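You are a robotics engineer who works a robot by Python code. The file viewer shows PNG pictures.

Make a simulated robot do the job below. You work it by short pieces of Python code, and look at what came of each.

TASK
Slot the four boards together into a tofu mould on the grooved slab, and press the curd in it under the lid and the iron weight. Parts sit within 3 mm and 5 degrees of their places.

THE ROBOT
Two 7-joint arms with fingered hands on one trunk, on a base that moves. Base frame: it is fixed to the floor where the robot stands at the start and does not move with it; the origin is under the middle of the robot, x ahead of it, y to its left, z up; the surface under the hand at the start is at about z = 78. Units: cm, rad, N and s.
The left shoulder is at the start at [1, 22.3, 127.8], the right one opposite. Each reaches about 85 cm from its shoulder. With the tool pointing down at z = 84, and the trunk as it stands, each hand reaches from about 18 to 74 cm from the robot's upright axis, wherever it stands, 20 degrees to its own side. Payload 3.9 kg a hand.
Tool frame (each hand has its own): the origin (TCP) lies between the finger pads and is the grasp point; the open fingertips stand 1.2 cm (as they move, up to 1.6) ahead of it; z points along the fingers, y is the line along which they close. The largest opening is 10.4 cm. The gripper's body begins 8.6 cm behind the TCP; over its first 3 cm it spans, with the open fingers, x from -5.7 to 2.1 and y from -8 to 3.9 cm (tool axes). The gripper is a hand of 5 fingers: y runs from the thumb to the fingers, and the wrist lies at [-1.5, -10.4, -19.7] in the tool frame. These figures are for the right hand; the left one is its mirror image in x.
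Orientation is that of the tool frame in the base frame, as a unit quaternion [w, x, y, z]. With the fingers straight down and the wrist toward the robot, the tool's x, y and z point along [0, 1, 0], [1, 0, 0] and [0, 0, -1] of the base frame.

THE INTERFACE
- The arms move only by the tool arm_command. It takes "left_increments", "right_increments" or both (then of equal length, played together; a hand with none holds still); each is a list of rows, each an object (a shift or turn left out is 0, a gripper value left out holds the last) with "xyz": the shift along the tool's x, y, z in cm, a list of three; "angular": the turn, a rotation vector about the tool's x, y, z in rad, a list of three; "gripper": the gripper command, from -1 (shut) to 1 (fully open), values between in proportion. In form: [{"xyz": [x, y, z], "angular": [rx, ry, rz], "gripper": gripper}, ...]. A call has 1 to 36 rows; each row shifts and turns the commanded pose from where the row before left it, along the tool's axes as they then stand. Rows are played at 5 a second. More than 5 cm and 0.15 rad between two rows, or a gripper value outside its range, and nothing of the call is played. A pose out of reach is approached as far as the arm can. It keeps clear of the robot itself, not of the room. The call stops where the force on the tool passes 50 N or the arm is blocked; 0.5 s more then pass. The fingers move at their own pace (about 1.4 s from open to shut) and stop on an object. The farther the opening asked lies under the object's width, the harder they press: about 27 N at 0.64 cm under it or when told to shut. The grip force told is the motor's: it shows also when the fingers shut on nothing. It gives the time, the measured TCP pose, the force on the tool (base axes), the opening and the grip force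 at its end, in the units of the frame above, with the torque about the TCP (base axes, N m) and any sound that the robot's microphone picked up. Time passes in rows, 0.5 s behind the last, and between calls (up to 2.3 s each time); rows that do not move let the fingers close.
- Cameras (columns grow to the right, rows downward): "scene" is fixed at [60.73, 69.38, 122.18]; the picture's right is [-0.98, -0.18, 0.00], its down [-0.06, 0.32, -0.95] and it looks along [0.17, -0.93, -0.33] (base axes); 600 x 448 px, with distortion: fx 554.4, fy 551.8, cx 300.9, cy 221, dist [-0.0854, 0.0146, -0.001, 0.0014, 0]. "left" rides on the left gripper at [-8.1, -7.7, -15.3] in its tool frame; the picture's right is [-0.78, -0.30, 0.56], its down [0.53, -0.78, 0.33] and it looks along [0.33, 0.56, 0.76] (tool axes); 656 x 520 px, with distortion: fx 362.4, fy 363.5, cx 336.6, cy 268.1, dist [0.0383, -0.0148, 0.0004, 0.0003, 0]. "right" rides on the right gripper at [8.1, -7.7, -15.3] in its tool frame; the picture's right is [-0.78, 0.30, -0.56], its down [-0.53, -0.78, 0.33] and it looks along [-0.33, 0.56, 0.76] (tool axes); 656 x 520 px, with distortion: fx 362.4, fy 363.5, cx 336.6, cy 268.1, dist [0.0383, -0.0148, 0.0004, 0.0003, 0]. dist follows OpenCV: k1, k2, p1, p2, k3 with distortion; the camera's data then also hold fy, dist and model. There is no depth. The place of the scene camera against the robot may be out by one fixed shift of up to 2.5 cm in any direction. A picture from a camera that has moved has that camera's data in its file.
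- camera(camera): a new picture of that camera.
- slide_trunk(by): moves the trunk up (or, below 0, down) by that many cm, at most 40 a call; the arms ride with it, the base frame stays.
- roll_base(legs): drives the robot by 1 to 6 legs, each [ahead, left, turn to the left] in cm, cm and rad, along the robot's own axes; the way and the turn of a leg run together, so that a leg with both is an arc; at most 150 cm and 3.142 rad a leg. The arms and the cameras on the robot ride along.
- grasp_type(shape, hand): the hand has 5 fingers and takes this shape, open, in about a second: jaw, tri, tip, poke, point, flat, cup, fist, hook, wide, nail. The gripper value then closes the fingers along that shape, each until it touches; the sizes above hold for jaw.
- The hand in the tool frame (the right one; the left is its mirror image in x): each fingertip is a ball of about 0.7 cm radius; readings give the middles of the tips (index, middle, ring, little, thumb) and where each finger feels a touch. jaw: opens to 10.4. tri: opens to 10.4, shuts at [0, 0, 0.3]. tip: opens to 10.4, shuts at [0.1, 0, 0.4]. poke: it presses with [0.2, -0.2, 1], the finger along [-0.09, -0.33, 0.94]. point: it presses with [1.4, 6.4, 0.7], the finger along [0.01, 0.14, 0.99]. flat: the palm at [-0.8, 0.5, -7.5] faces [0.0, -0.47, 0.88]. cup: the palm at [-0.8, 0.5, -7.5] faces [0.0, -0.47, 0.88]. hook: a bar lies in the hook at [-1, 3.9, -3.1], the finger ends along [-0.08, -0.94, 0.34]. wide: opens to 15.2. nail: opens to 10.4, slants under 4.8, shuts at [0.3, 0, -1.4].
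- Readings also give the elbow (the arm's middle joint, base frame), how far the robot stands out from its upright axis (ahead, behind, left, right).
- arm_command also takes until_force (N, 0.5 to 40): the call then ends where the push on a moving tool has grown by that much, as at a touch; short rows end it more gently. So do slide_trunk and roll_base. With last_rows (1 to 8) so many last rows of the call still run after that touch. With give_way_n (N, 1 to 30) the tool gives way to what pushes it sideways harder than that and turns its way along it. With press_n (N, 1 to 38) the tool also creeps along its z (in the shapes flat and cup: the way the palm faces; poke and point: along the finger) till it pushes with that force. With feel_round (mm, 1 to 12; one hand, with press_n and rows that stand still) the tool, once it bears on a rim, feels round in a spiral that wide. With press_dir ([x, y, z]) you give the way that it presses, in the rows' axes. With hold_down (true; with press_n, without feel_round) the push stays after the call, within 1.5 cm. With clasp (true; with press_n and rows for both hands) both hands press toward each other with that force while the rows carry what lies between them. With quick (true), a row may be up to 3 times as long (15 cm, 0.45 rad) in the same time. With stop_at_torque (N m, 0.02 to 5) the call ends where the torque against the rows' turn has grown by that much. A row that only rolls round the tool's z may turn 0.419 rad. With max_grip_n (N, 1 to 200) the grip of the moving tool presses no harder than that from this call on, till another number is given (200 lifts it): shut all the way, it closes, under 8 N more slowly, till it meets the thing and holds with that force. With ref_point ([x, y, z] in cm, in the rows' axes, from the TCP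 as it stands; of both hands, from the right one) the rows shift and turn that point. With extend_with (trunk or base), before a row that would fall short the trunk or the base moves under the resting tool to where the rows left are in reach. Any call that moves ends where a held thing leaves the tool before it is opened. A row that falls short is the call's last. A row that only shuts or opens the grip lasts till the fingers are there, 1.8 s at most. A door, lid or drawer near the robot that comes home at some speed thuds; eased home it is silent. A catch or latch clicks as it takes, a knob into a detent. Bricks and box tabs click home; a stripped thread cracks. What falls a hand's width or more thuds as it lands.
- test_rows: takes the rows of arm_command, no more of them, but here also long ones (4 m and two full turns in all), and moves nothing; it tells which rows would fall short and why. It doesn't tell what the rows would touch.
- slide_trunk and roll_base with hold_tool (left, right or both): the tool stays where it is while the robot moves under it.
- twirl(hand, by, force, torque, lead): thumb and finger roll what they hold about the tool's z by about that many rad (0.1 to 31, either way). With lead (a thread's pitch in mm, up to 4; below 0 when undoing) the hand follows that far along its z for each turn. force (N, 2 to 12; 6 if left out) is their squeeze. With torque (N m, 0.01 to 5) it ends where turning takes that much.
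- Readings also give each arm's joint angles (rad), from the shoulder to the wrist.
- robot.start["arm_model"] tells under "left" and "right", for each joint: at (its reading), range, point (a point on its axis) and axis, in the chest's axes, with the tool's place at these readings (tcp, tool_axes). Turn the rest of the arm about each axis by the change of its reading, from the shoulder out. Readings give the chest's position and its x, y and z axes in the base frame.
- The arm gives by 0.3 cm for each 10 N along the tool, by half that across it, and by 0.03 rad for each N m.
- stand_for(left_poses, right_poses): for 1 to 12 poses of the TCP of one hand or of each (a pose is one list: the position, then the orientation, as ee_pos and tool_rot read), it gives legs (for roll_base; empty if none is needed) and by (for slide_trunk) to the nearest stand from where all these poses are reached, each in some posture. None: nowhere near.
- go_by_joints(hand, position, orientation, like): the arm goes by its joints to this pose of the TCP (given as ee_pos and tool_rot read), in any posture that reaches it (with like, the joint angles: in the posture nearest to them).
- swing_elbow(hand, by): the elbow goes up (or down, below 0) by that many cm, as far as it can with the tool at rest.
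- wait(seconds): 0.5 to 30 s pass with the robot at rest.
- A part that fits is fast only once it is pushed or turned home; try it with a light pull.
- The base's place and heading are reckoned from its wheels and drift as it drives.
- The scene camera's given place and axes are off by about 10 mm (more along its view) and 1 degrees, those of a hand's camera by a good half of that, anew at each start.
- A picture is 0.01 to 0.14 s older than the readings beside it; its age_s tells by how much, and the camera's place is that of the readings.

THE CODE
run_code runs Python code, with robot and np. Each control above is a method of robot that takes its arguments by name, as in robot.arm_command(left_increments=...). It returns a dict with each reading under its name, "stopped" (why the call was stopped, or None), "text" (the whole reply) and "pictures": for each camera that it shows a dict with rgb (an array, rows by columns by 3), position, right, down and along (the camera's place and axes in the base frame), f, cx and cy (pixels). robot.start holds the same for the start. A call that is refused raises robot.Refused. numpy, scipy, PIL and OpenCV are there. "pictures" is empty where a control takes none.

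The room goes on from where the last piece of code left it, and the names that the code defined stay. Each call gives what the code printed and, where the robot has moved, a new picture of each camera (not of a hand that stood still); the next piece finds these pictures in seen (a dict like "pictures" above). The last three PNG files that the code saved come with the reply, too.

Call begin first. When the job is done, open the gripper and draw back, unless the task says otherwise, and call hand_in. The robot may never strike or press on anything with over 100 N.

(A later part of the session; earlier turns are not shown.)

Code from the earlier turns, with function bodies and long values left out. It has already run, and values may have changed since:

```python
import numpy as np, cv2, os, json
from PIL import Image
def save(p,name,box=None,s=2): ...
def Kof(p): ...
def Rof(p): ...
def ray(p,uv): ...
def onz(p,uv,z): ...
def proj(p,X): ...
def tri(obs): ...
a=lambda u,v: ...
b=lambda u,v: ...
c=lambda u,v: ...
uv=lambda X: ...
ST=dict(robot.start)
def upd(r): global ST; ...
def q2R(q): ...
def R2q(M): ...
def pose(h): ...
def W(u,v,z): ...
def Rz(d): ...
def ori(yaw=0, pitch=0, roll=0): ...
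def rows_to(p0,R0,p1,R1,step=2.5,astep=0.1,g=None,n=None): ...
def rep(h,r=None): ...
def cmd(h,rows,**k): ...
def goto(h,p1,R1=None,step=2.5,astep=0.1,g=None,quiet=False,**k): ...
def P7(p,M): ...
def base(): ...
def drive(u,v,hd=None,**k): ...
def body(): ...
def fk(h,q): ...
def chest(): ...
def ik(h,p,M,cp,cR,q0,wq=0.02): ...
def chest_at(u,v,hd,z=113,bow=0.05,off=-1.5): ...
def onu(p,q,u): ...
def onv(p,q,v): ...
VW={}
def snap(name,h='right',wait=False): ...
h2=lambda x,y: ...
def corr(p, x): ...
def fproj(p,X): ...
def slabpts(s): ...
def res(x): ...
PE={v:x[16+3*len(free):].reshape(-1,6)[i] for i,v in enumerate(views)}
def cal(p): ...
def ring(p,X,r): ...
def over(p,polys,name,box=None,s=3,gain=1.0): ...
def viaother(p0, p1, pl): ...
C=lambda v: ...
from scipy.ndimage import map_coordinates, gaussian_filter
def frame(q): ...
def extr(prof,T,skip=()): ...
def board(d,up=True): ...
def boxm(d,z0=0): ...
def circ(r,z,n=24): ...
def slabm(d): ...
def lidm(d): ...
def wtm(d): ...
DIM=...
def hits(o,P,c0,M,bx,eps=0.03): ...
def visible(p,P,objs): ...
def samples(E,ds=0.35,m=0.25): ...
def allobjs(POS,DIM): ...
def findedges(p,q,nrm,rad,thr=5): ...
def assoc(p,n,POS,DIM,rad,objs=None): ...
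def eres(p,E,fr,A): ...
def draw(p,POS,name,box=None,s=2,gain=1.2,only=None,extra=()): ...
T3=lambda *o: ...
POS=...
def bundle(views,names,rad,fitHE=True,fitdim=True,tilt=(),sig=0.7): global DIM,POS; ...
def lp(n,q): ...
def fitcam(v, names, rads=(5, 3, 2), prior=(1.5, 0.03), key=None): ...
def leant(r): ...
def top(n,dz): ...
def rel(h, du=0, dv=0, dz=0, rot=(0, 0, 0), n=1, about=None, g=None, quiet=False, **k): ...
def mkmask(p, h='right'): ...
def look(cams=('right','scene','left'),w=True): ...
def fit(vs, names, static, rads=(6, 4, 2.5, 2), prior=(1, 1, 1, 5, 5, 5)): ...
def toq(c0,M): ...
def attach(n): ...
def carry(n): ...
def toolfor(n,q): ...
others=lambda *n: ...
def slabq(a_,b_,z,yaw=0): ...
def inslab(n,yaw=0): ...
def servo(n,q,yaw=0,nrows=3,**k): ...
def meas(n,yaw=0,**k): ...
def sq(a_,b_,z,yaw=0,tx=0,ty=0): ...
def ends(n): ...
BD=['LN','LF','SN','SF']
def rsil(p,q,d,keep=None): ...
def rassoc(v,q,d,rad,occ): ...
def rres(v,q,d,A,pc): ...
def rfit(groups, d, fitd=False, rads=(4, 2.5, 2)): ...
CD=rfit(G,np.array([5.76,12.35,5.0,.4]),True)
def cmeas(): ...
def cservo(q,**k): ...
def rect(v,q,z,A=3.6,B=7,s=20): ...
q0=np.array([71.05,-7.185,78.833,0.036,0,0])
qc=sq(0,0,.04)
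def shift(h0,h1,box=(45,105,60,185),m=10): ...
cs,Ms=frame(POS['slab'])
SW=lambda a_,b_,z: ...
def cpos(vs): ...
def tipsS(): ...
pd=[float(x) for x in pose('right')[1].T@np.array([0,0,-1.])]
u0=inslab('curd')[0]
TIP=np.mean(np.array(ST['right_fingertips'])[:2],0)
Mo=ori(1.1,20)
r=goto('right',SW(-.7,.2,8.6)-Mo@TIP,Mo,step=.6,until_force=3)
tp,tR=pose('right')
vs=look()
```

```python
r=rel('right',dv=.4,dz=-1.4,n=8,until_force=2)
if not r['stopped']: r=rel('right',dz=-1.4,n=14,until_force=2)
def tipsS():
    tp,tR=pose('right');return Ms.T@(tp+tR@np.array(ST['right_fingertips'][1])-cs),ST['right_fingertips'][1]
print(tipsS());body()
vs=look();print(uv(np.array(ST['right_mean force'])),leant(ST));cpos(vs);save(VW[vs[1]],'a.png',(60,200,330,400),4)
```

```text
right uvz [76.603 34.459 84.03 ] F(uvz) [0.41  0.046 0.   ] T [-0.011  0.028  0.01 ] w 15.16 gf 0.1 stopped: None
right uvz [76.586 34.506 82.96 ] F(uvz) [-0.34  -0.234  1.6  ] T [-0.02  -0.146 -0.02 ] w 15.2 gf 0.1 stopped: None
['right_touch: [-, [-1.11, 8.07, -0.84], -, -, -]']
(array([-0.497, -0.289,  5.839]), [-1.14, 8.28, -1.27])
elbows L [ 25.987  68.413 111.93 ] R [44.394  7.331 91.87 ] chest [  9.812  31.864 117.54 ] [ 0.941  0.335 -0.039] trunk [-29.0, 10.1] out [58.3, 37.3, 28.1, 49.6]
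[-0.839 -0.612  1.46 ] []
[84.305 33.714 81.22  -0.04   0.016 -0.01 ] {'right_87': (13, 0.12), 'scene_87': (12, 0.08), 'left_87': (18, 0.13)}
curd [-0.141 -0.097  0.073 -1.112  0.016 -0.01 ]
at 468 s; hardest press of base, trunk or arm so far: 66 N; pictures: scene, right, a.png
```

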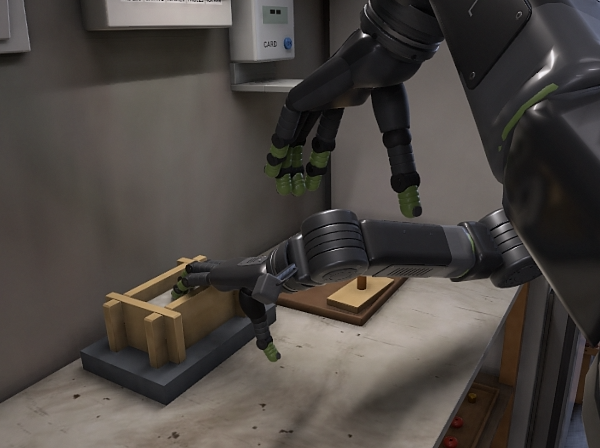

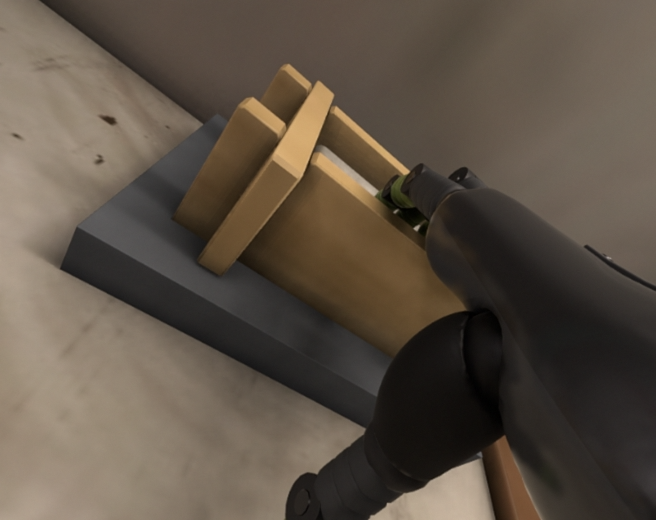

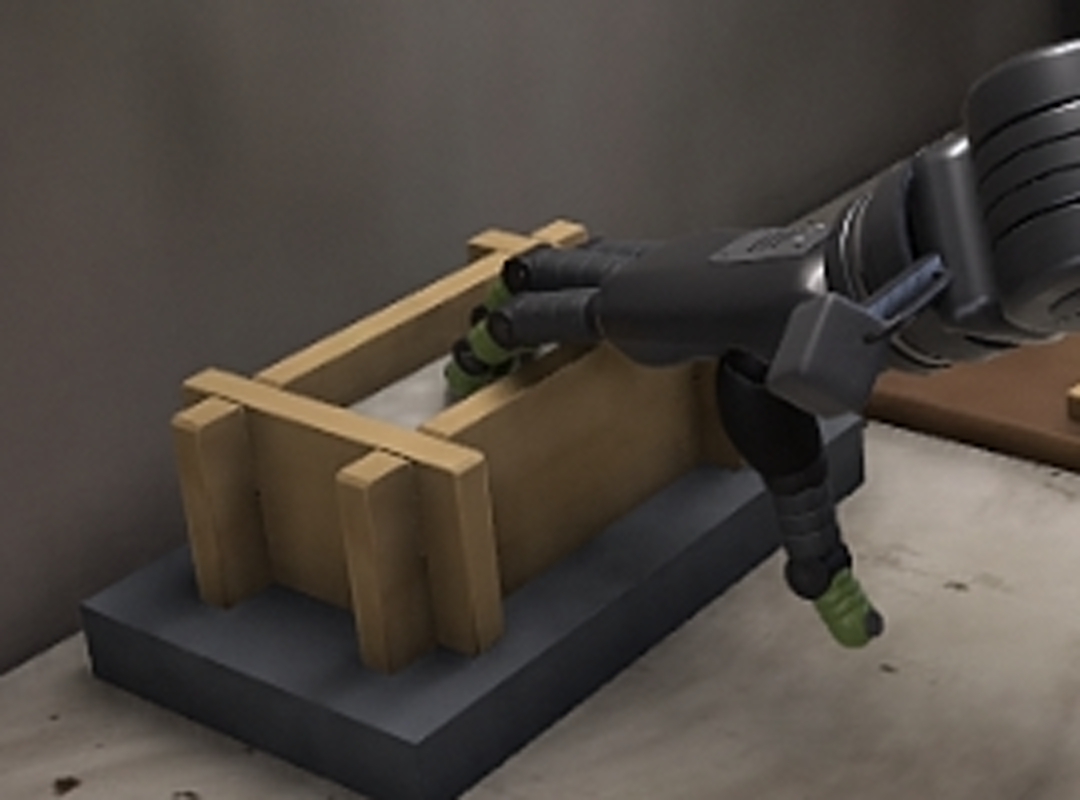

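```python
pd=[float(x) for x in pose('right')[1].T@np.array([0,0,-1.])]
r=cmd('right',[{}]*5,press_n=4,press_dir=pd);rep('right');print(leant(r),tipsS())
vs=look();print(uv(np.array(ST['right_mean force'])));cpos(vs);u0=inslab('curd')[0];vref=vs
for i in range(3):
    r=rel('right',du=.2,n=4);print(tipsS())
    vs=look();print(uv(np.array(ST['right_mean force'])));cpos(vs)
    if inslab('curd')[0]>u0+.18:break
save(np.vstack([VW[vref[1]]['rgb'][255:315,130:240],VW[vs[1]]['rgb'][255:315,130:240]]),'a.png',None,9)
```

```text
right uvz [76.554 34.334 82.79 ] F(uvz) [-1.346  0.458  3.5  ] T [-0.005 -0.215 -0.01 ] w 15.2 gf 0.1 stopped: None
['right_touch: [[0.55, 8.05, -0.88], [-1.08, 8.21, -0.94], -, -, -]'] (array([-0.47 , -0.433,  5.825]), [-1.11, 8.4, -1.35])
[0.136 0.35  3.38 ]
[84.298 33.715 81.219 -0.057  0.015 -0.009] {'right_88': (14, 0.07), 'scene_88': (13, 0.05), 'left_88': (19, 0.12)}
curd [-0.148 -0.096  0.072 -1.129  0.015 -0.009]
right uvz [76.698 34.463 82.87 ] F(uvz) [-1.732  0.634  3.8  ] T [-0.021 -0.371  0.   ] w 15.15 gf 0.0 stopped: None
['right_touch: [[0.59, 8.01, -0.76], [-1.14, 8.09, -0.8], -, -, -]']
(array([-0.583, -0.276,  5.786]), [-1.09, 8.12, -1.29])
[-2.104  0.516  4.07 ]
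[84.315 33.714 81.223  0.122  0.02  -0.011] {'right_89': (13, 0.17), 'scene_89': (12, 0.07), 'left_89': (18, 0.11)}
curd [-0.131 -0.097  0.076 -0.95   0.02  -0.011]
right uvz [76.957 34.485 82.67 ] F(uvz) [-2.516  0.447  4.   ] T [-0.041 -0.346 -0.02 ] w 15.2 gf 0.1 stopped: None
['right_touch: [-, [-1.06, 8.22, -0.83], -, -, -]']
(array([-0.217, -0.269,  5.7  ]), [-1.1, 8.26, -1.36])
[-2.188 -0.145  3.74 ]
[84.418 33.719 81.221 -0.198  0.016 -0.01 ] {'right_90': (13, 0.09), 'scene_90': (11, 0.06), 'left_90': (18, 0.14)}
curd [-0.028 -0.094  0.074 -1.27   0.016 -0.01 ]
right uvz [77.139 34.425 82.65 ] F(uvz) [-2.516  0.447  4.8  ] T [ 0.007 -0.446 -0.03 ] w 15.18 gf 0.0 stopped: None
['right_touch: [[0.58, 8.17, -0.92], [-1.14, 8.16, -0.83], -, -, -]']
(array([-0.008, -0.366,  5.674]), [-1.12, 8.29, -1.32])
[-2.342  0.267  4.99 ]
[84.708 33.726 81.223  0.388  0.014 -0.011] {'right_91': (13, 0.09), 'scene_91': (12, 0.05), 'left_91': (19, 0.11)}
curd [ 0.262 -0.092  0.076 -0.684  0.014 -0.011]
at 475 s; hardest press of base, trunk or arm so far: 66 N; pictures: scene, right, a.png
```

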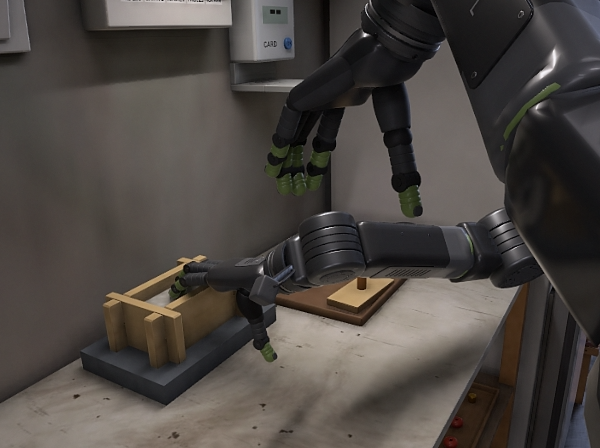

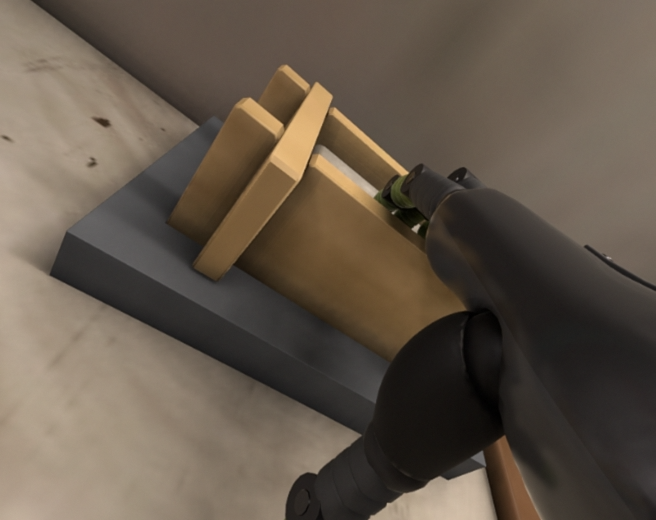

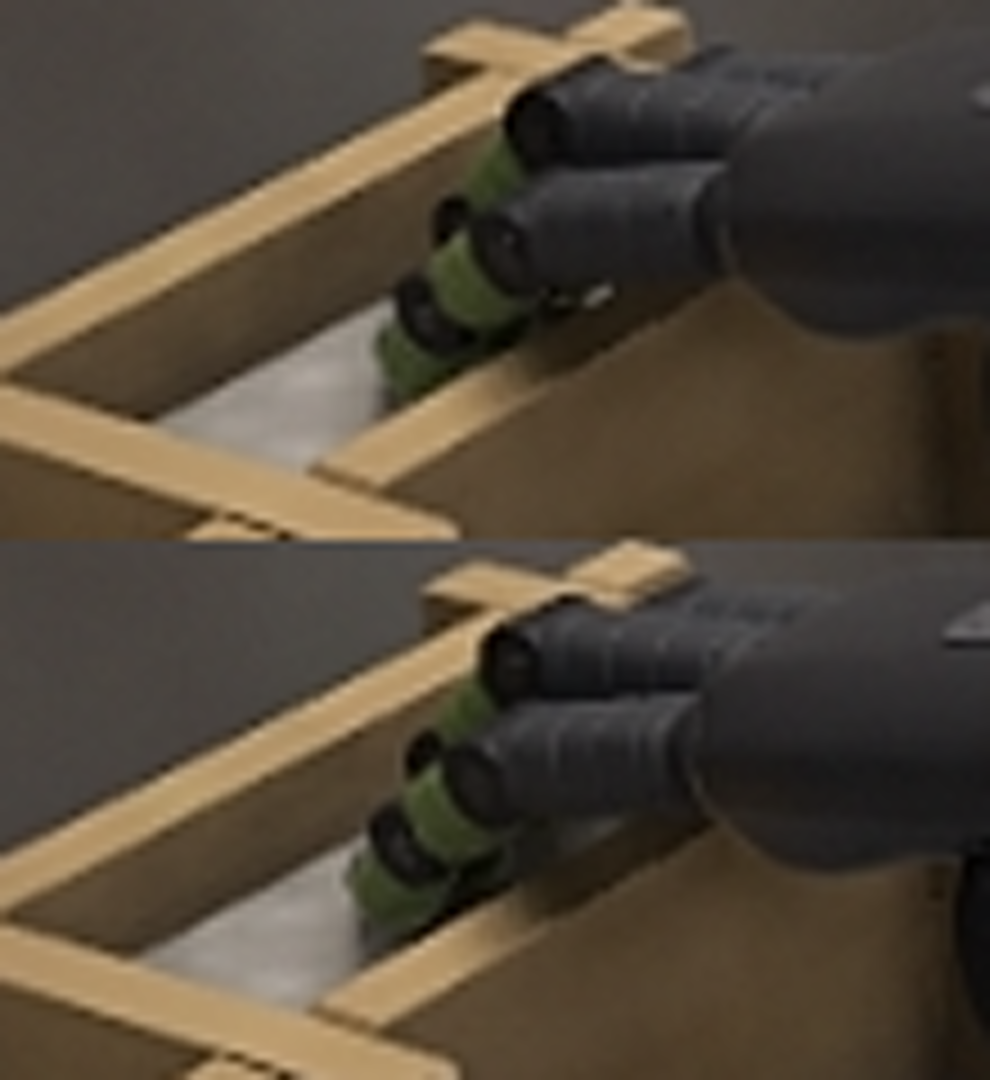

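```python
r=rel('right',du=-.12,n=2);r=rel('right',dz=7,n=8)
r=goto('right',W(77,32,95),ori(1.1,5),step=1,astep=.07)
r=upd(robot.grasp_type(shape='tri',hand='right'));r=cmd('right',[{'gripper':-.2}]*2)
r=goto('right',W(83,25.8,95),ori(0),step=1.5);va=look(('right',))
r=goto('right',W(85,25,97),ori(-30,-5),step=1.5,astep=.08);vb=look()
vs=va+vb;fit(vs,BD,['slab','lid','wt'],rads=(3,2),prior=(.1,.1,.1,.3,.1,.1))
for n in BD:print(n,inslab(n,90*(n[0]=='S')))
occ=allobjs({k:POS[k] for k in others('curd')},DIM);G=[[va+vb,sq(0.1,0,.05),np.array([1,1,.1,5,.3,.3]),occ]];rfit(G,CD,rads=(5,3,2));POS['curd']=G[0][1];print('curd',inslab('curd'))
ims=[rect('r9',q0,CD[2]),rect(va[0],qc,CD[2]),rect(vb[0],qc,CD[2])]
hp=[(gaussian_filter(np.log(i+5),2)-gaussian_filter(np.log(i+5),10)).astype(np.float32) for i in ims]
print([shift(hp[0],h) for h in hp])
Image.fromarray(cv2.resize(np.clip(np.vstack([i*1.3 for i in ims]),0,255).astype(np.uint8),None,fx=2.5,fy=2.5)).save('a.png')
```

```text
right uvz [77.115 34.405 82.64 ] F(uvz) [-0.971  0.598  4.3  ] T [-0.018 -0.38   0.05 ] w 15.19 gf 0.1 stopped: None
['right_touch: [[0.63, 8.08, -0.92], [-1.08, 8.17, -0.87], -, -, -]']
right uvz [77.14  34.479 89.45 ] F(uvz) [0.691 0.151 0.5  ] T [ 0.006  0.013 -0.02 ] w 15.17 gf 0.0 stopped: None
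right uvz [77.174 32.046 95.17 ] F(uvz) [-0.971  0.598 -0.6  ] T [ 0.041  0.005 -0.01 ] w 15.17 gf 0.1 stopped: None
  err [0.174 0.046 0.17 ] ang [-0.072 -0.17  -0.165]
right uvz [82.941 25.619 95.05 ] F(uvz) [ 0.538 -0.012  0.1  ] T [-0.022  0.002  0.01 ] w 4.19 gf 0.2 stopped: None
  err [-0.059 -0.181  0.05 ] ang [0.188 0.131 0.137]
right uvz [84.951 24.982 96.91 ] F(uvz) [-0.177 -1.24   0.6  ] T [ 0.032  0.001 -0.03 ] w 4.19 gf 0.1 stopped: None
  err [-0.049 -0.018 -0.09 ] ang [-0.237 -0.045 -0.195]
LN [80.556 33.84  80.48   0.978  0.029  0.161] sd [0.007 0.017 0.014 0.045 0.075 0.064] {'right': (120, 0.16), 'scene': (128, 0.15), 'left': (145, 0.16)}
LF [88.407 33.964 80.473  1.107  0.056 -0.106] sd [0.013 0.014 0.015 0.063 0.075 0.09 ] {'right': (92, 0.16), 'scene': (125, 0.12), 'left': (137, 0.2)}
SN [84.324 41.118 81.238 91.188  0.069 -0.055] sd [0.022 0.015 0.016 0.088 0.089 0.089] {'right': (55, 0.35), 'scene': (140, 0.18), 'left': (148, 0.19)}
SF [84.602 26.728 81.203 91.318 -0.196  0.085] sd [0.011 0.014 0.018 0.068 0.085 0.086] {'right': (112, 0.28), 'scene': (122, 0.16), 'left': (120, 0.17)}
LN [-3.887  0.1   -0.667 -0.094  0.029  0.161]
LF [ 3.965  0.077 -0.675  0.035  0.056 -0.106]
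SN [ 0.017  7.306  0.091  0.116  0.069 -0.055]
SF [ 0.025 -7.087  0.056  0.246 -0.196  0.085]
[84.694 33.793 81.19   1.117 -0.041 -0.365] {'right_92': (65, 0.22), 'right_93': (77, 0.32), 'scene_93': (40, 0.28), 'left_93': (55, 0.27)}
curd [ 0.25  -0.025  0.043  0.046 -0.041 -0.365]
[(np.float64(0.0), np.float64(0.0), 1.0), (np.float64(0.2), np.float64(0.0), 0.94), (np.float64(0.2), np.float64(0.0), 0.86)]
at 486 s; hardest press of base, trunk or arm so far: 66 N; pictures: scene, right, a.png
```

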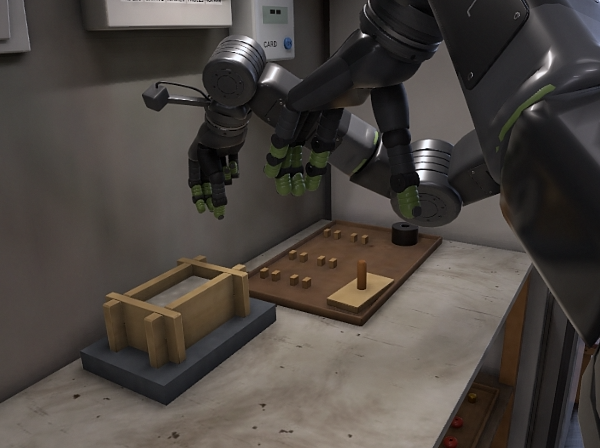

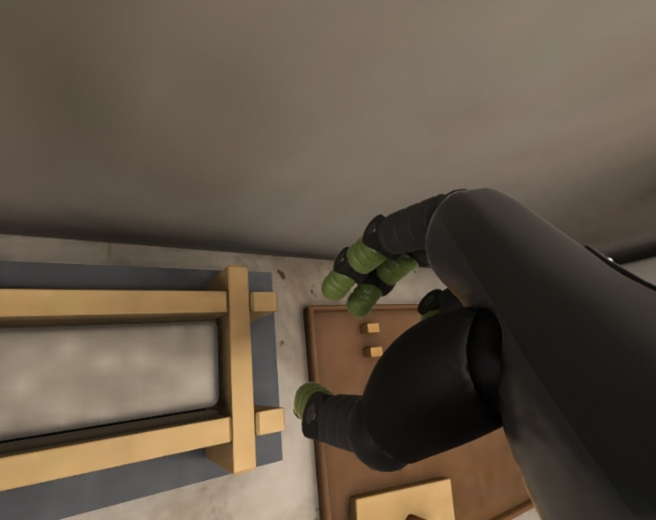

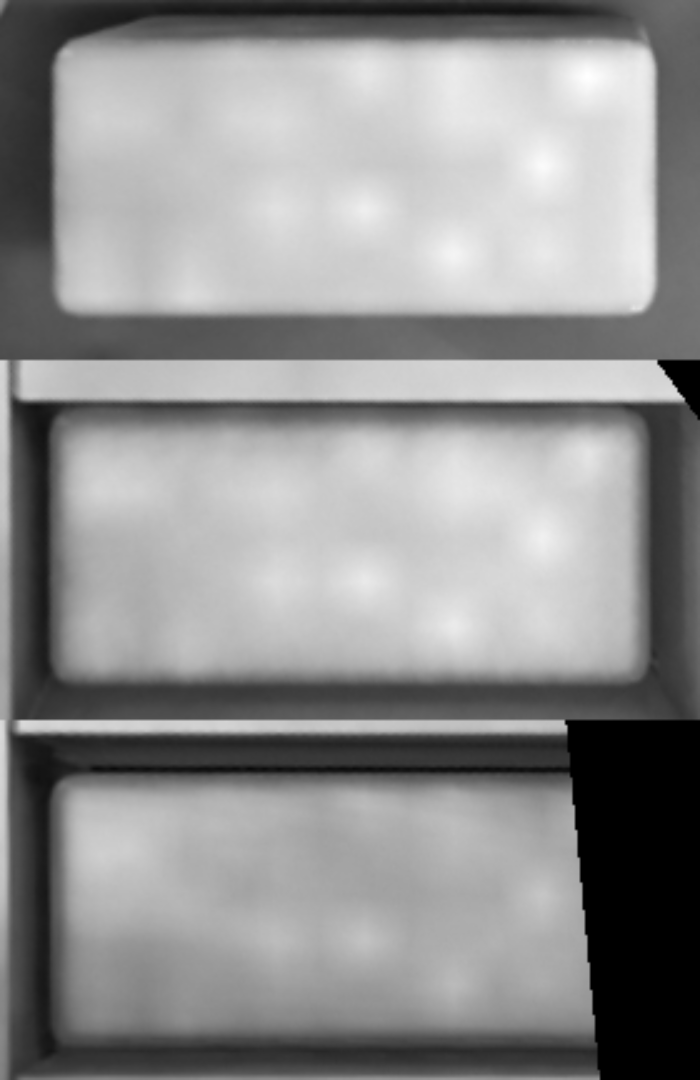

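```python
r=goto('right',W(77,33,95),ori(1.1,10),step=1.5,astep=.08);body()
r=upd(robot.grasp_type(shape='wide',hand='right'));r=cmd('right',[{'gripper':1}]*3)
Mo=ori(1.1,20)
r=goto('right',SW(.4,.4,12)-Mo@TIP,Mo,step=1,astep=.05);body()
r=goto('right',SW(.4,.4,7.2)-Mo@TIP,Mo,step=.5,until_force=2.5);print(leant(r))
if not r['stopped']:
    r=rel('right',dz=-1.4,n=14,until_force=2);print(tipsS())
    r=cmd('right',[{}]*5,press_n=4,press_dir=pd);rep('right');print(leant(r),tipsS())
    vs=look();print(uv(np.array(ST['right_mean force'])));cpos(vs);cpos(vs);u0=inslab('curd')[0];vref=vs
    for i in range(7):
        r=rel('right',du=-.08,n=3)
        vs=look();print(uv(np.array(ST['right_mean force'])));cpos(vs)
        if inslab('curd')[0]<u0-.12:break
```

```text
right uvz [76.965 33.036 95.   ] F(uvz) [-0.56   1.499  0.1  ] T [-0.007  0.019  0.04 ] w 4.19 gf 0.2 stopped: None
  err [-0.035  0.036  0.   ] ang [-0.119  0.391  0.013]
elbows L [ 26.093  68.101 112.01 ] R [51.254  8.829 96.66 ] chest [  9.83   31.732 117.46 ] [ 0.941  0.335 -0.04 ] trunk [-29.0, 10.1] out [55.3, 37.3, 28.1, 52.2]
right uvz [77.623 34.445 89.16 ] F(uvz) [-0.081  0.503 -0.4  ] T [-0.02   0.025 -0.03 ] w 15.14 gf 0.3 stopped: None
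  err [0.042 0.093 0.093] ang [-0.162 -0.207 -0.04 ]
elbows L [ 26.093  68.101 112.01 ] R [47.501  7.703 93.54 ] chest [  9.839  31.735 117.47 ] [ 0.941  0.335 -0.04 ] trunk [-29.0, 10.1] out [59.0, 37.3, 28.1, 50.9]
right uvz [77.543 34.202 84.15 ] F(uvz) [0.375 0.14  0.2  ] T [ 0.004 -0.009  0.01 ] w 15.14 gf 0.0 stopped: None
  err [-0.039 -0.15  -0.117] ang [-0.07  -0.142 -0.028]
[]
right uvz [77.463 34.386 82.76 ] F(uvz) [-0.247 -1.053  1.8  ] T [-0.012 -0.111 -0.02 ] w 15.19 gf 0.0 stopped: None
['right_touch: [[0.67, 8.01, -0.79], [-1.17, 8.26, -0.84], -, -, -]']
(array([ 0.416, -0.314,  5.779]), [-1.03, 8.37, -1.35])
right uvz [77.633 34.417 82.63 ] F(uvz) [-1.275  0.27   3.7  ] T [-0.038 -0.27   0.02 ] w 15.2 gf 0.0 stopped: None
['right_touch: [[0.58, 8.07, -0.89], [-1.06, 8.19, -0.94], -, -, -]'] (array([ 0.584, -0.298,  5.649]), [-1.03, 8.37, -1.35])
[-0.237 -0.281  3.85 ]
[84.749 34.369 81.216  1.305  0.012 -0.008] {'right_94': (14, 0.11), 'scene_94': (11, 0.09), 'left_94': (11, 0.09)}
curd [ 0.315  0.551  0.069  0.233  0.012 -0.008]
[84.751 34.374 81.219  1.371  0.015 -0.009] {'right_94': (14, 0.11), 'scene_94': (11, 0.1), 'left_94': (11, 0.12)}
curd [ 0.317  0.556  0.072  0.299  0.015 -0.009]
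right uvz [77.462 34.247 82.79 ] F(uvz) [ 1.217 -0.399  5.   ] T [-0.034 -0.28  -0.03 ] w 15.1 gf 0.1 stopped: None
['right_touch: [[0.6, 8.18, -0.86], [-1.15, 8.26, -0.83], -, -, -]']
[1.23  0.108 4.4  ]
[84.745 34.379 81.218  1.306  0.014 -0.009] {'right_95': (15, 0.13), 'scene_95': (12, 0.1), 'left_95': (12, 0.11)}
curd [ 0.312  0.56   0.071  0.234  0.014 -0.009]
right uvz [77.546 34.364 82.74 ] F(uvz) [ 0.982 -0.914  3.9  ] T [-0.046 -0.22   0.   ] w 15.17 gf 0.0 stopped: None
['right_touch: [[0.66, 7.97, -0.89], [-1.05, 8.21, -0.81], -, -, -]']
[1.838 0.196 3.74 ]
[84.704 34.381 81.222  1.201  0.015 -0.011] {'right_96': (14, 0.11), 'scene_96': (12, 0.1), 'left_96': (12, 0.1)}
curd [ 0.271  0.564  0.076  0.129  0.015 -0.011]
right uvz [77.459 34.427 82.71 ] F(uvz) [ 1.966 -0.119  4.7  ] T [-0.036 -0.216  0.03 ] w 15.17 gf 0.1 stopped: None
['right_touch: [[0.65, 7.96, -0.96], [-1.16, 8.22, -0.92], -, -, -]']
[ 2.132 -0.078  4.09 ]
[84.689 34.388 81.226  1.188  0.018 -0.013] {'right_97': (14, 0.21), 'scene_97': (12, 0.12), 'left_97': (11, 0.11)}
curd [ 0.257  0.571  0.079  0.116  0.018 -0.013]
right uvz [77.407 34.45  82.74 ] F(uvz) [ 2.235 -0.552  4.7  ] T [-0.015 -0.273  0.01 ] w 15.07 gf 0.1 stopped: None
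['right_touch: [[0.6, 8.11, -0.93], [-1.12, 8.21, -0.75], -, -, -]']
[ 2.302 -0.303  4.8  ]
[84.626 34.386 81.213  0.953  0.01  -0.007] {'right_98': (13, 0.1), 'scene_98': (12, 0.08), 'left_98': (11, 0.04)}
curd [ 0.193  0.571  0.066 -0.119  0.01  -0.007]
at 506 s; hardest press of base, trunk or arm so far: 66 N; pictures: scene, right
```

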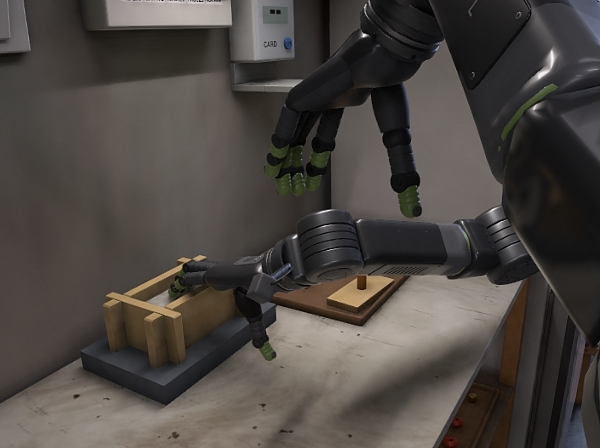

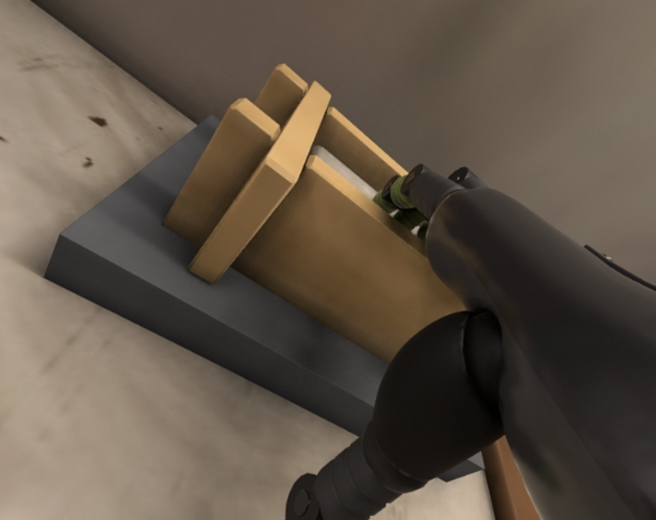

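```python
r=rel('right',du=-.07,n=3);vs=look();cpos(vs)
r=rel('right',du=.1,n=2);r=rel('right',dz=7,n=8)
r=goto('right',W(77,32,95),ori(1.1,5),step=1,astep=.07)
r=upd(robot.grasp_type(shape='tri',hand='right'));r=cmd('right',[{'gripper':-.2}]*2)
r=goto('right',W(83,25.8,95),ori(0),step=1.5);va=look(('right',))
r=goto('right',W(85,25,97),ori(-30,-5),step=1.5,astep=.08);vb=look()
POS['curd']=sq(0,0,.05)
vs=va+vb;fit(vs,BD,['slab','lid','wt'],rads=(3,2),prior=(.1,.1,.1,.3,.1,.1))
for n in BD:print(n,inslab(n,90*(n[0]=='S')))
occ=allobjs({k:POS[k] for k in others('curd')},DIM);G=[[va+vb,sq(0.0,0,.05),np.array([1,1,.1,5,.3,.3]),occ]];rfit(G,CD,rads=(5,3,2));POS['curd']=G[0][1];print('curd',inslab('curd'))
ims=[rect('r9',q0,CD[2]),rect(va[0],qc,CD[2]),rect(vb[0],qc,CD[2])]
hp=[(gaussian_filter(np.log(i+5),2)-gaussian_filter(np.log(i+5),10)).astype(np.float32) for i in ims]
print([shift(hp[0],h) for h in hp])
Image.fromarray(cv2.resize(np.clip(np.vstack([i*1.3 for i in ims]),0,255).astype(np.uint8),None,fx=2.5,fy=2.5)).save('a.png')
```

```text
right uvz [77.278 34.338 82.77 ] F(uvz) [ 2.891 -0.307  4.2  ] T [-0.036 -0.216  0.   ] w 15.15 gf 0.0 stopped: None
['right_touch: [[0.62, 7.99, -0.93], [-1.11, 8.26, -0.77], -, -, -]']
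[84.56  34.384 81.209  0.885  0.008 -0.006] {'right_99': (15, 0.12), 'scene_99': (12, 0.06), 'left_99': (11, 0.07)}
curd [ 0.127  0.57   0.063 -0.187  0.008 -0.006]
right uvz [77.25  34.328 82.75 ] F(uvz) [ 1.568 -0.481  4.3  ] T [ 0.001 -0.288  0.   ] w 15.15 gf 0.1 stopped: None
['right_touch: [[0.63, 7.97, -0.96], [-1.12, 8.23, -0.78], -, -, -]']
right uvz [77.226 34.308 89.46 ] F(uvz) [ 0.292 -0.211  0.5  ] T [ 0.004 -0.009  0.   ] w 15.15 gf 0.0 stopped: None
right uvz [77.127 31.944 95.12 ] F(uvz) [ 0.094  0.035 -0.4  ] T [ 0.    0.   -0.03] w 15.15 gf 0.0 stopped: None
  err [ 0.127 -0.056  0.12 ] ang [ 0.178 -0.127 -0.062]
right uvz [82.835 25.814 94.93 ] F(uvz) [-0.773 -0.503  0.3  ] T [0.034 0.023 0.01 ] w 4.15 gf 0.1 stopped: None
  err [-0.165  0.014 -0.07 ] ang [-0.102  0.348  0.043]
right uvz [85.002 25.044 97.2  ] F(uvz) [ 0.175 -0.468 -0.7  ] T [0.014 0.048 0.01 ] w 4.15 gf 0.0 stopped: None
  err [0.002 0.044 0.2  ] ang [-0.128 -0.011 -0.089]
LN [80.556 33.84  80.482  0.997  0.047  0.142] sd [0.008 0.016 0.014 0.046 0.075 0.068] {'right': (85, 0.17), 'scene': (133, 0.13), 'left': (147, 0.16)}
LF [88.413 33.966 80.471  1.142  0.074 -0.129] sd [0.014 0.014 0.015 0.063 0.075 0.09 ] {'right': (92, 0.21), 'scene': (127, 0.13), 'left': (136, 0.2)}
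SN [84.327 41.113 81.237 91.22   0.048 -0.031] sd [0.022 0.015 0.016 0.088 0.089 0.089] {'right': (55, 0.34), 'scene': (141, 0.2), 'left': (147, 0.21)}
SF [84.598 26.735 81.206 91.319 -0.097  0.048] sd [0.011 0.015 0.018 0.07  0.086 0.087] {'right': (110, 0.25), 'scene': (118, 0.15), 'left': (121, 0.15)}
LN [-3.886  0.1   -0.664 -0.075  0.047  0.142]
LF [ 3.971  0.079 -0.676  0.07   0.074 -0.129]
SN [ 0.02   7.301  0.09   0.148  0.048 -0.031]
SF [ 0.022 -7.079  0.06   0.247 -0.097  0.048]
[84.461 33.789 81.196  0.735 -0.026 -0.381] {'right_100': (61, 0.16), 'right_101': (71, 0.39), 'scene_101': (40, 0.23), 'left_101': (53, 0.23)}
curd [ 0.017 -0.024  0.049 -0.337 -0.026 -0.381]
[(np.float64(0.0), np.float64(0.0), 1.0), (np.float64(0.0), np.float64(0.0), 0.92), (np.float64(-0.05), np.float64(-0.05), 0.83)]
at 519 s; hardest press of base, trunk or arm so far: 66 N; pictures: scene, right, a.png
```

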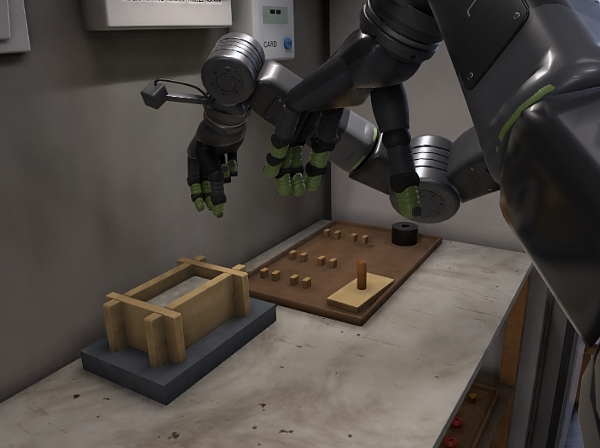

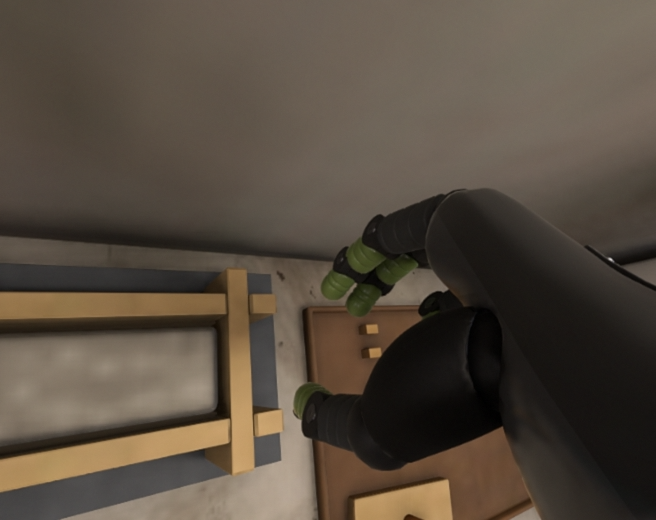

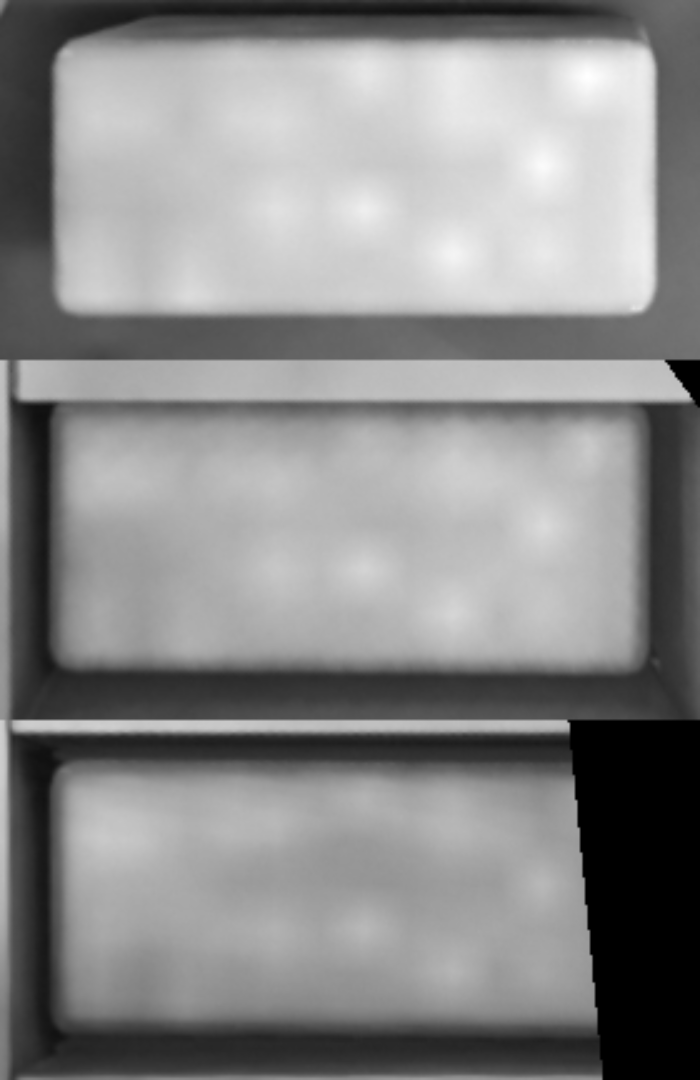

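```python
r=goto('right',W(76,20,95),ori(0),step=2);r=goto('right',W(68.7,7.6,89),ori(-4.5),step=1.5,g=-.1);body()
vs=look();fit(vs,['lid'],others('lid','curd'),rads=(3,2),prior=(1,1,.1,3,.1,.1))
def cyl(p,c0,M,r_,z0,z1):
    ax=M[:,2];n=np.cross(ax,c0-p['position']);n/=np.linalg.norm(n);E=circ(r_,z1)[:,0];E=np.vstack([E,E[:1]])
    return [(np.array([c0+s*r_*n+ax*z0,c0+s*r_*n+ax*z1]),(0,255,255)) for s in(-1,1)]+[(E@M.T+c0,(0,255,255)),(np.c_[E[:,:2],np.full(len(E),z0)]@M.T+c0,(0,255,255))]
c0,M=frame(POS['lid'])
for v,nm in zip([vs[0],vs[1],'sh'],'abc'):
    q=fproj(C(v),c0+[0,0,3.5])[0].astype(int);w=35 if nm=='b' else 70
    over(C(v),cyl(C(v),c0,M,.77,1.16,6.1),nm+'.png',(max(0,q[0]-w),max(0,q[1]-w),q[0]+w,q[1]+w),420//w,1.2)
```

```text
right uvz [76.196 20.044 94.93 ] F(uvz) [-0.222  0.024  0.3  ] T [-0.007  0.019  0.02 ] w 4.15 gf 0.0 stopped: None
  err [ 0.196  0.044 -0.07 ] ang [ 0.036 -0.254 -0.023]
right uvz [68.455  7.595 88.98 ] F(uvz) [0.117 0.257 0.5  ] T [0.034 0.023 0.   ] w 4.58 gf 0.1 stopped: None
  err [-0.245 -0.005 -0.02 ] ang [0.29  0.185 0.188]
elbows L [ 26.213  68.38  111.95 ] R [34.369 -3.719 93.64 ] chest [  9.64  31.64 117.47] [ 0.941  0.335 -0.039] trunk [-29.0, 10.1] out [45.9, 37.4, 28.0, 62.7]
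lid [68.497  7.55  78.76  -4.666 -0.    -0.011] sd [0.057 0.122 0.072 0.544 0.098 0.1  ] {'right': (13, 1.19), 'scene': (42, 1.15), 'left': (7, 1.77)}
at 525 s; hardest press of base, trunk or arm so far: 66 N; pictures: scene, right, a.png, b.png, c.png
```

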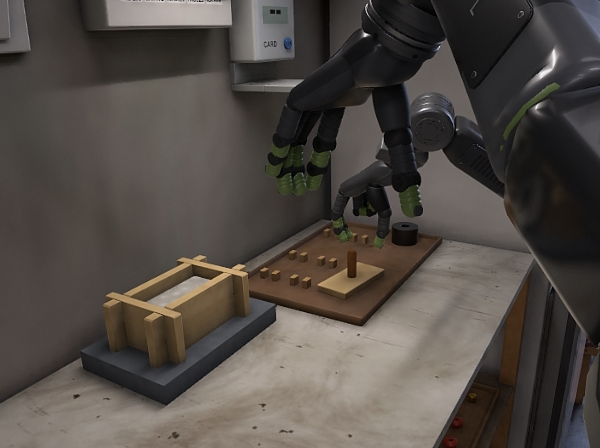

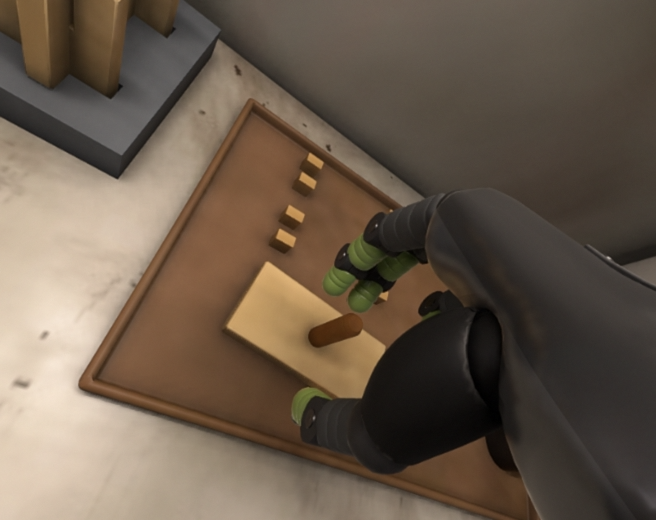

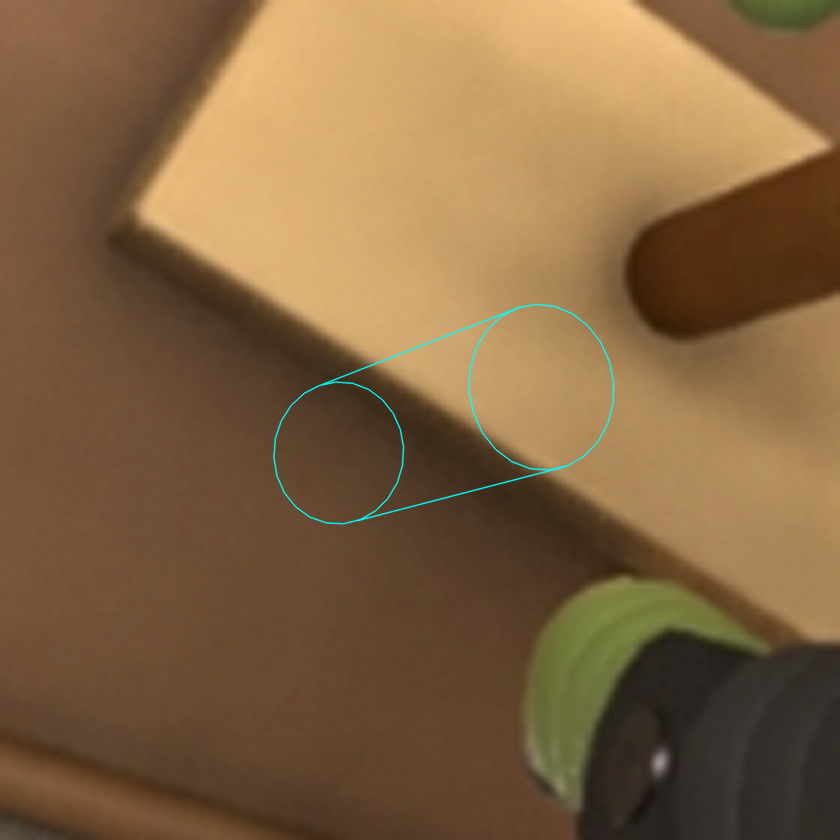

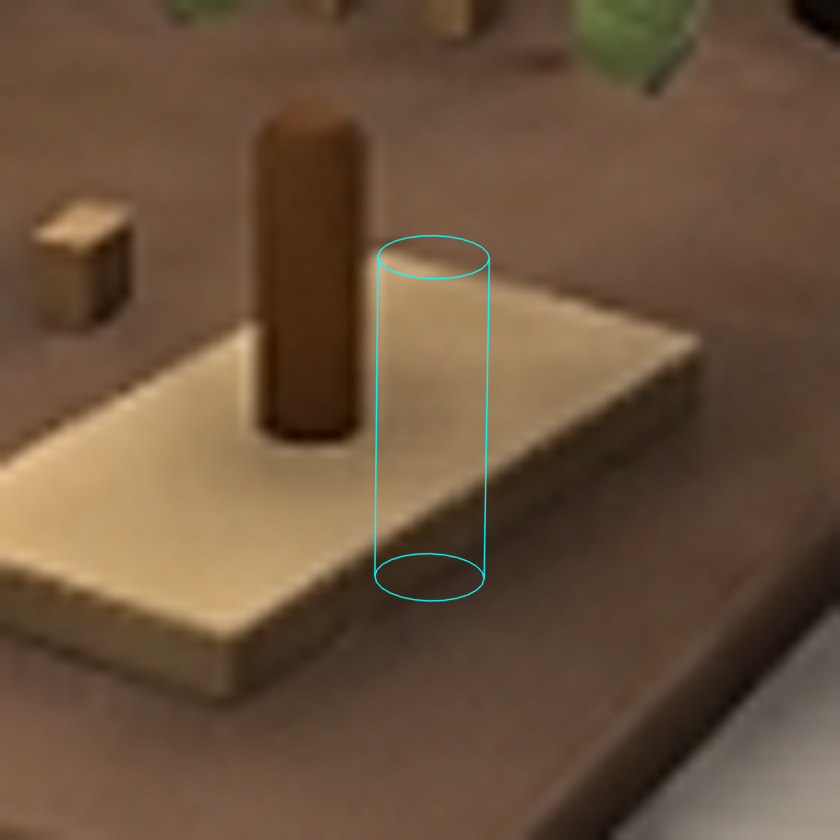

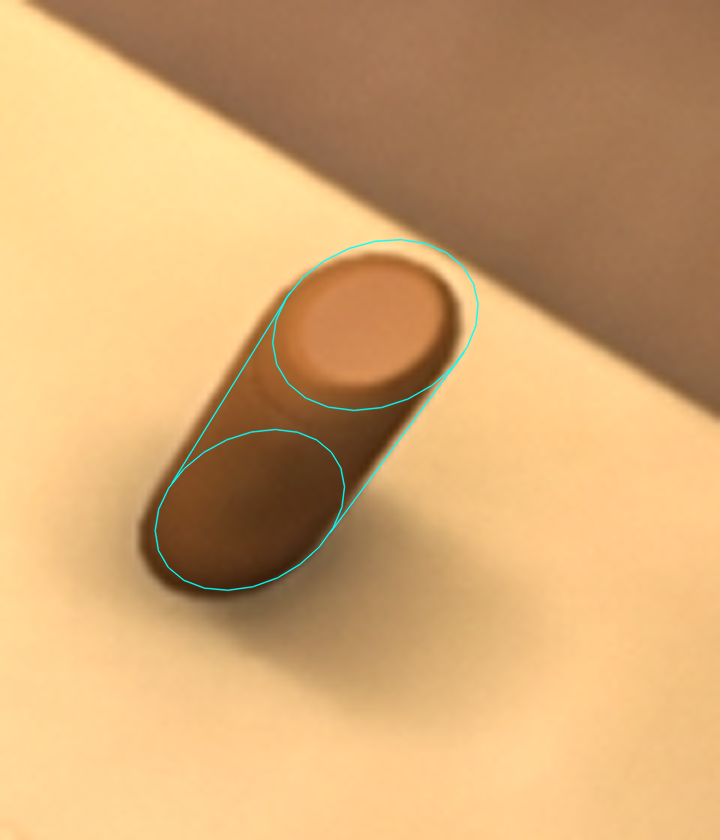

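```python
print(r['text'][-700:])
for v in vs: PE.pop(v,None)
zt=78.85+1.16
pts=[onz(C(vs[0]),q,zt) for q in [(267,262),(225,328)]];print([uv(p) for p in pts])
pts2=[onz(C(vs[1]),q,zt) for q in [(318,284),(346,293),(384,269)]];print([uv(p) for p in pts2])
cc=(pts2[0]+pts2[2])/2;d_=uv(pts2[1]-pts2[2]);POS['lid']=np.r_[uv(cc)[:2],78.85,np.degrees(np.arctan2(-d_[0],d_[1])),0,0];print(POS['lid'])
fit(vs,['lid'],others('lid','curd'),rads=(8,5,3,2),prior=(1,1,1,5,3,3))
fit(vs,['wt'],others('wt','curd'),rads=(3,2),prior=(1,1,.1,.01,.1,.1))
draw(C(vs[0]),POS,'a.png');draw(C(vs[1]),POS,'b.png',(60,180,460,420),3)
```

```text
: [0.04, 0.01, 0.0]
right_grip_width: 4.58
right_grip_force: 0.1
right_shape: tri
right_fingertips: [[0.96, 3.0, 0.39], [-0.87, 3.11, 0.37], [-2.39, -0.77, -5.58], [-3.74, -0.78, -6.14], [-0.02, -3.09, 0.27]]
right_joint angles: [-0.339, 0.644, 0.848, 2.147, 0.56, -1.588, 0.463]
right_elbow: [30.89, -15.52, 93.64]
right joints allow a turn about the tool's z of: [0.698, -3.665]
trunk travel left (down, up): [-29.0, 10.1]
robot x, y, heading: [21.87, 27.36, 0.346]
stands out: [45.9, 37.4, 28.0, 62.7]
chest position: [20.11, 26.26, 117.47]
chest axes: [[0.9414, 0.335, -0.0386], [-0.3352, 0.9422, 0.0025], [0.0372, 0.0106, 0.9992]]
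hardest press of base, trunk or arm so far: 66 N
stops so far: 2
[array([75.599,  9.887, 80.01 ]), array([69.713, 10.728, 80.01 ])]
[array([75.749,  9.645, 80.01 ]), array([69.878, 10.432, 80.01 ]), array([68.398, -1.724, 80.01 ])]
[72.073  3.961 78.85  -6.943  0.     0.   ]
lid [72.072  4.13  78.88  -7.658 -0.284 -0.388] sd [0.031 0.029 0.032 0.181 0.201 0.261] {'right': (78, 0.12), 'scene': (137, 0.21), 'left': (86, 0.1)}
wt [ 71.841 -20.048  78.871   0.      0.003  -0.003] sd [0.136 0.28  0.096 0.01  0.1   0.1  ] {'scene': (28, 0.17)}
at 525 s; hardest press of base, trunk or arm so far: 66 N; pictures: a.png, b.png
```

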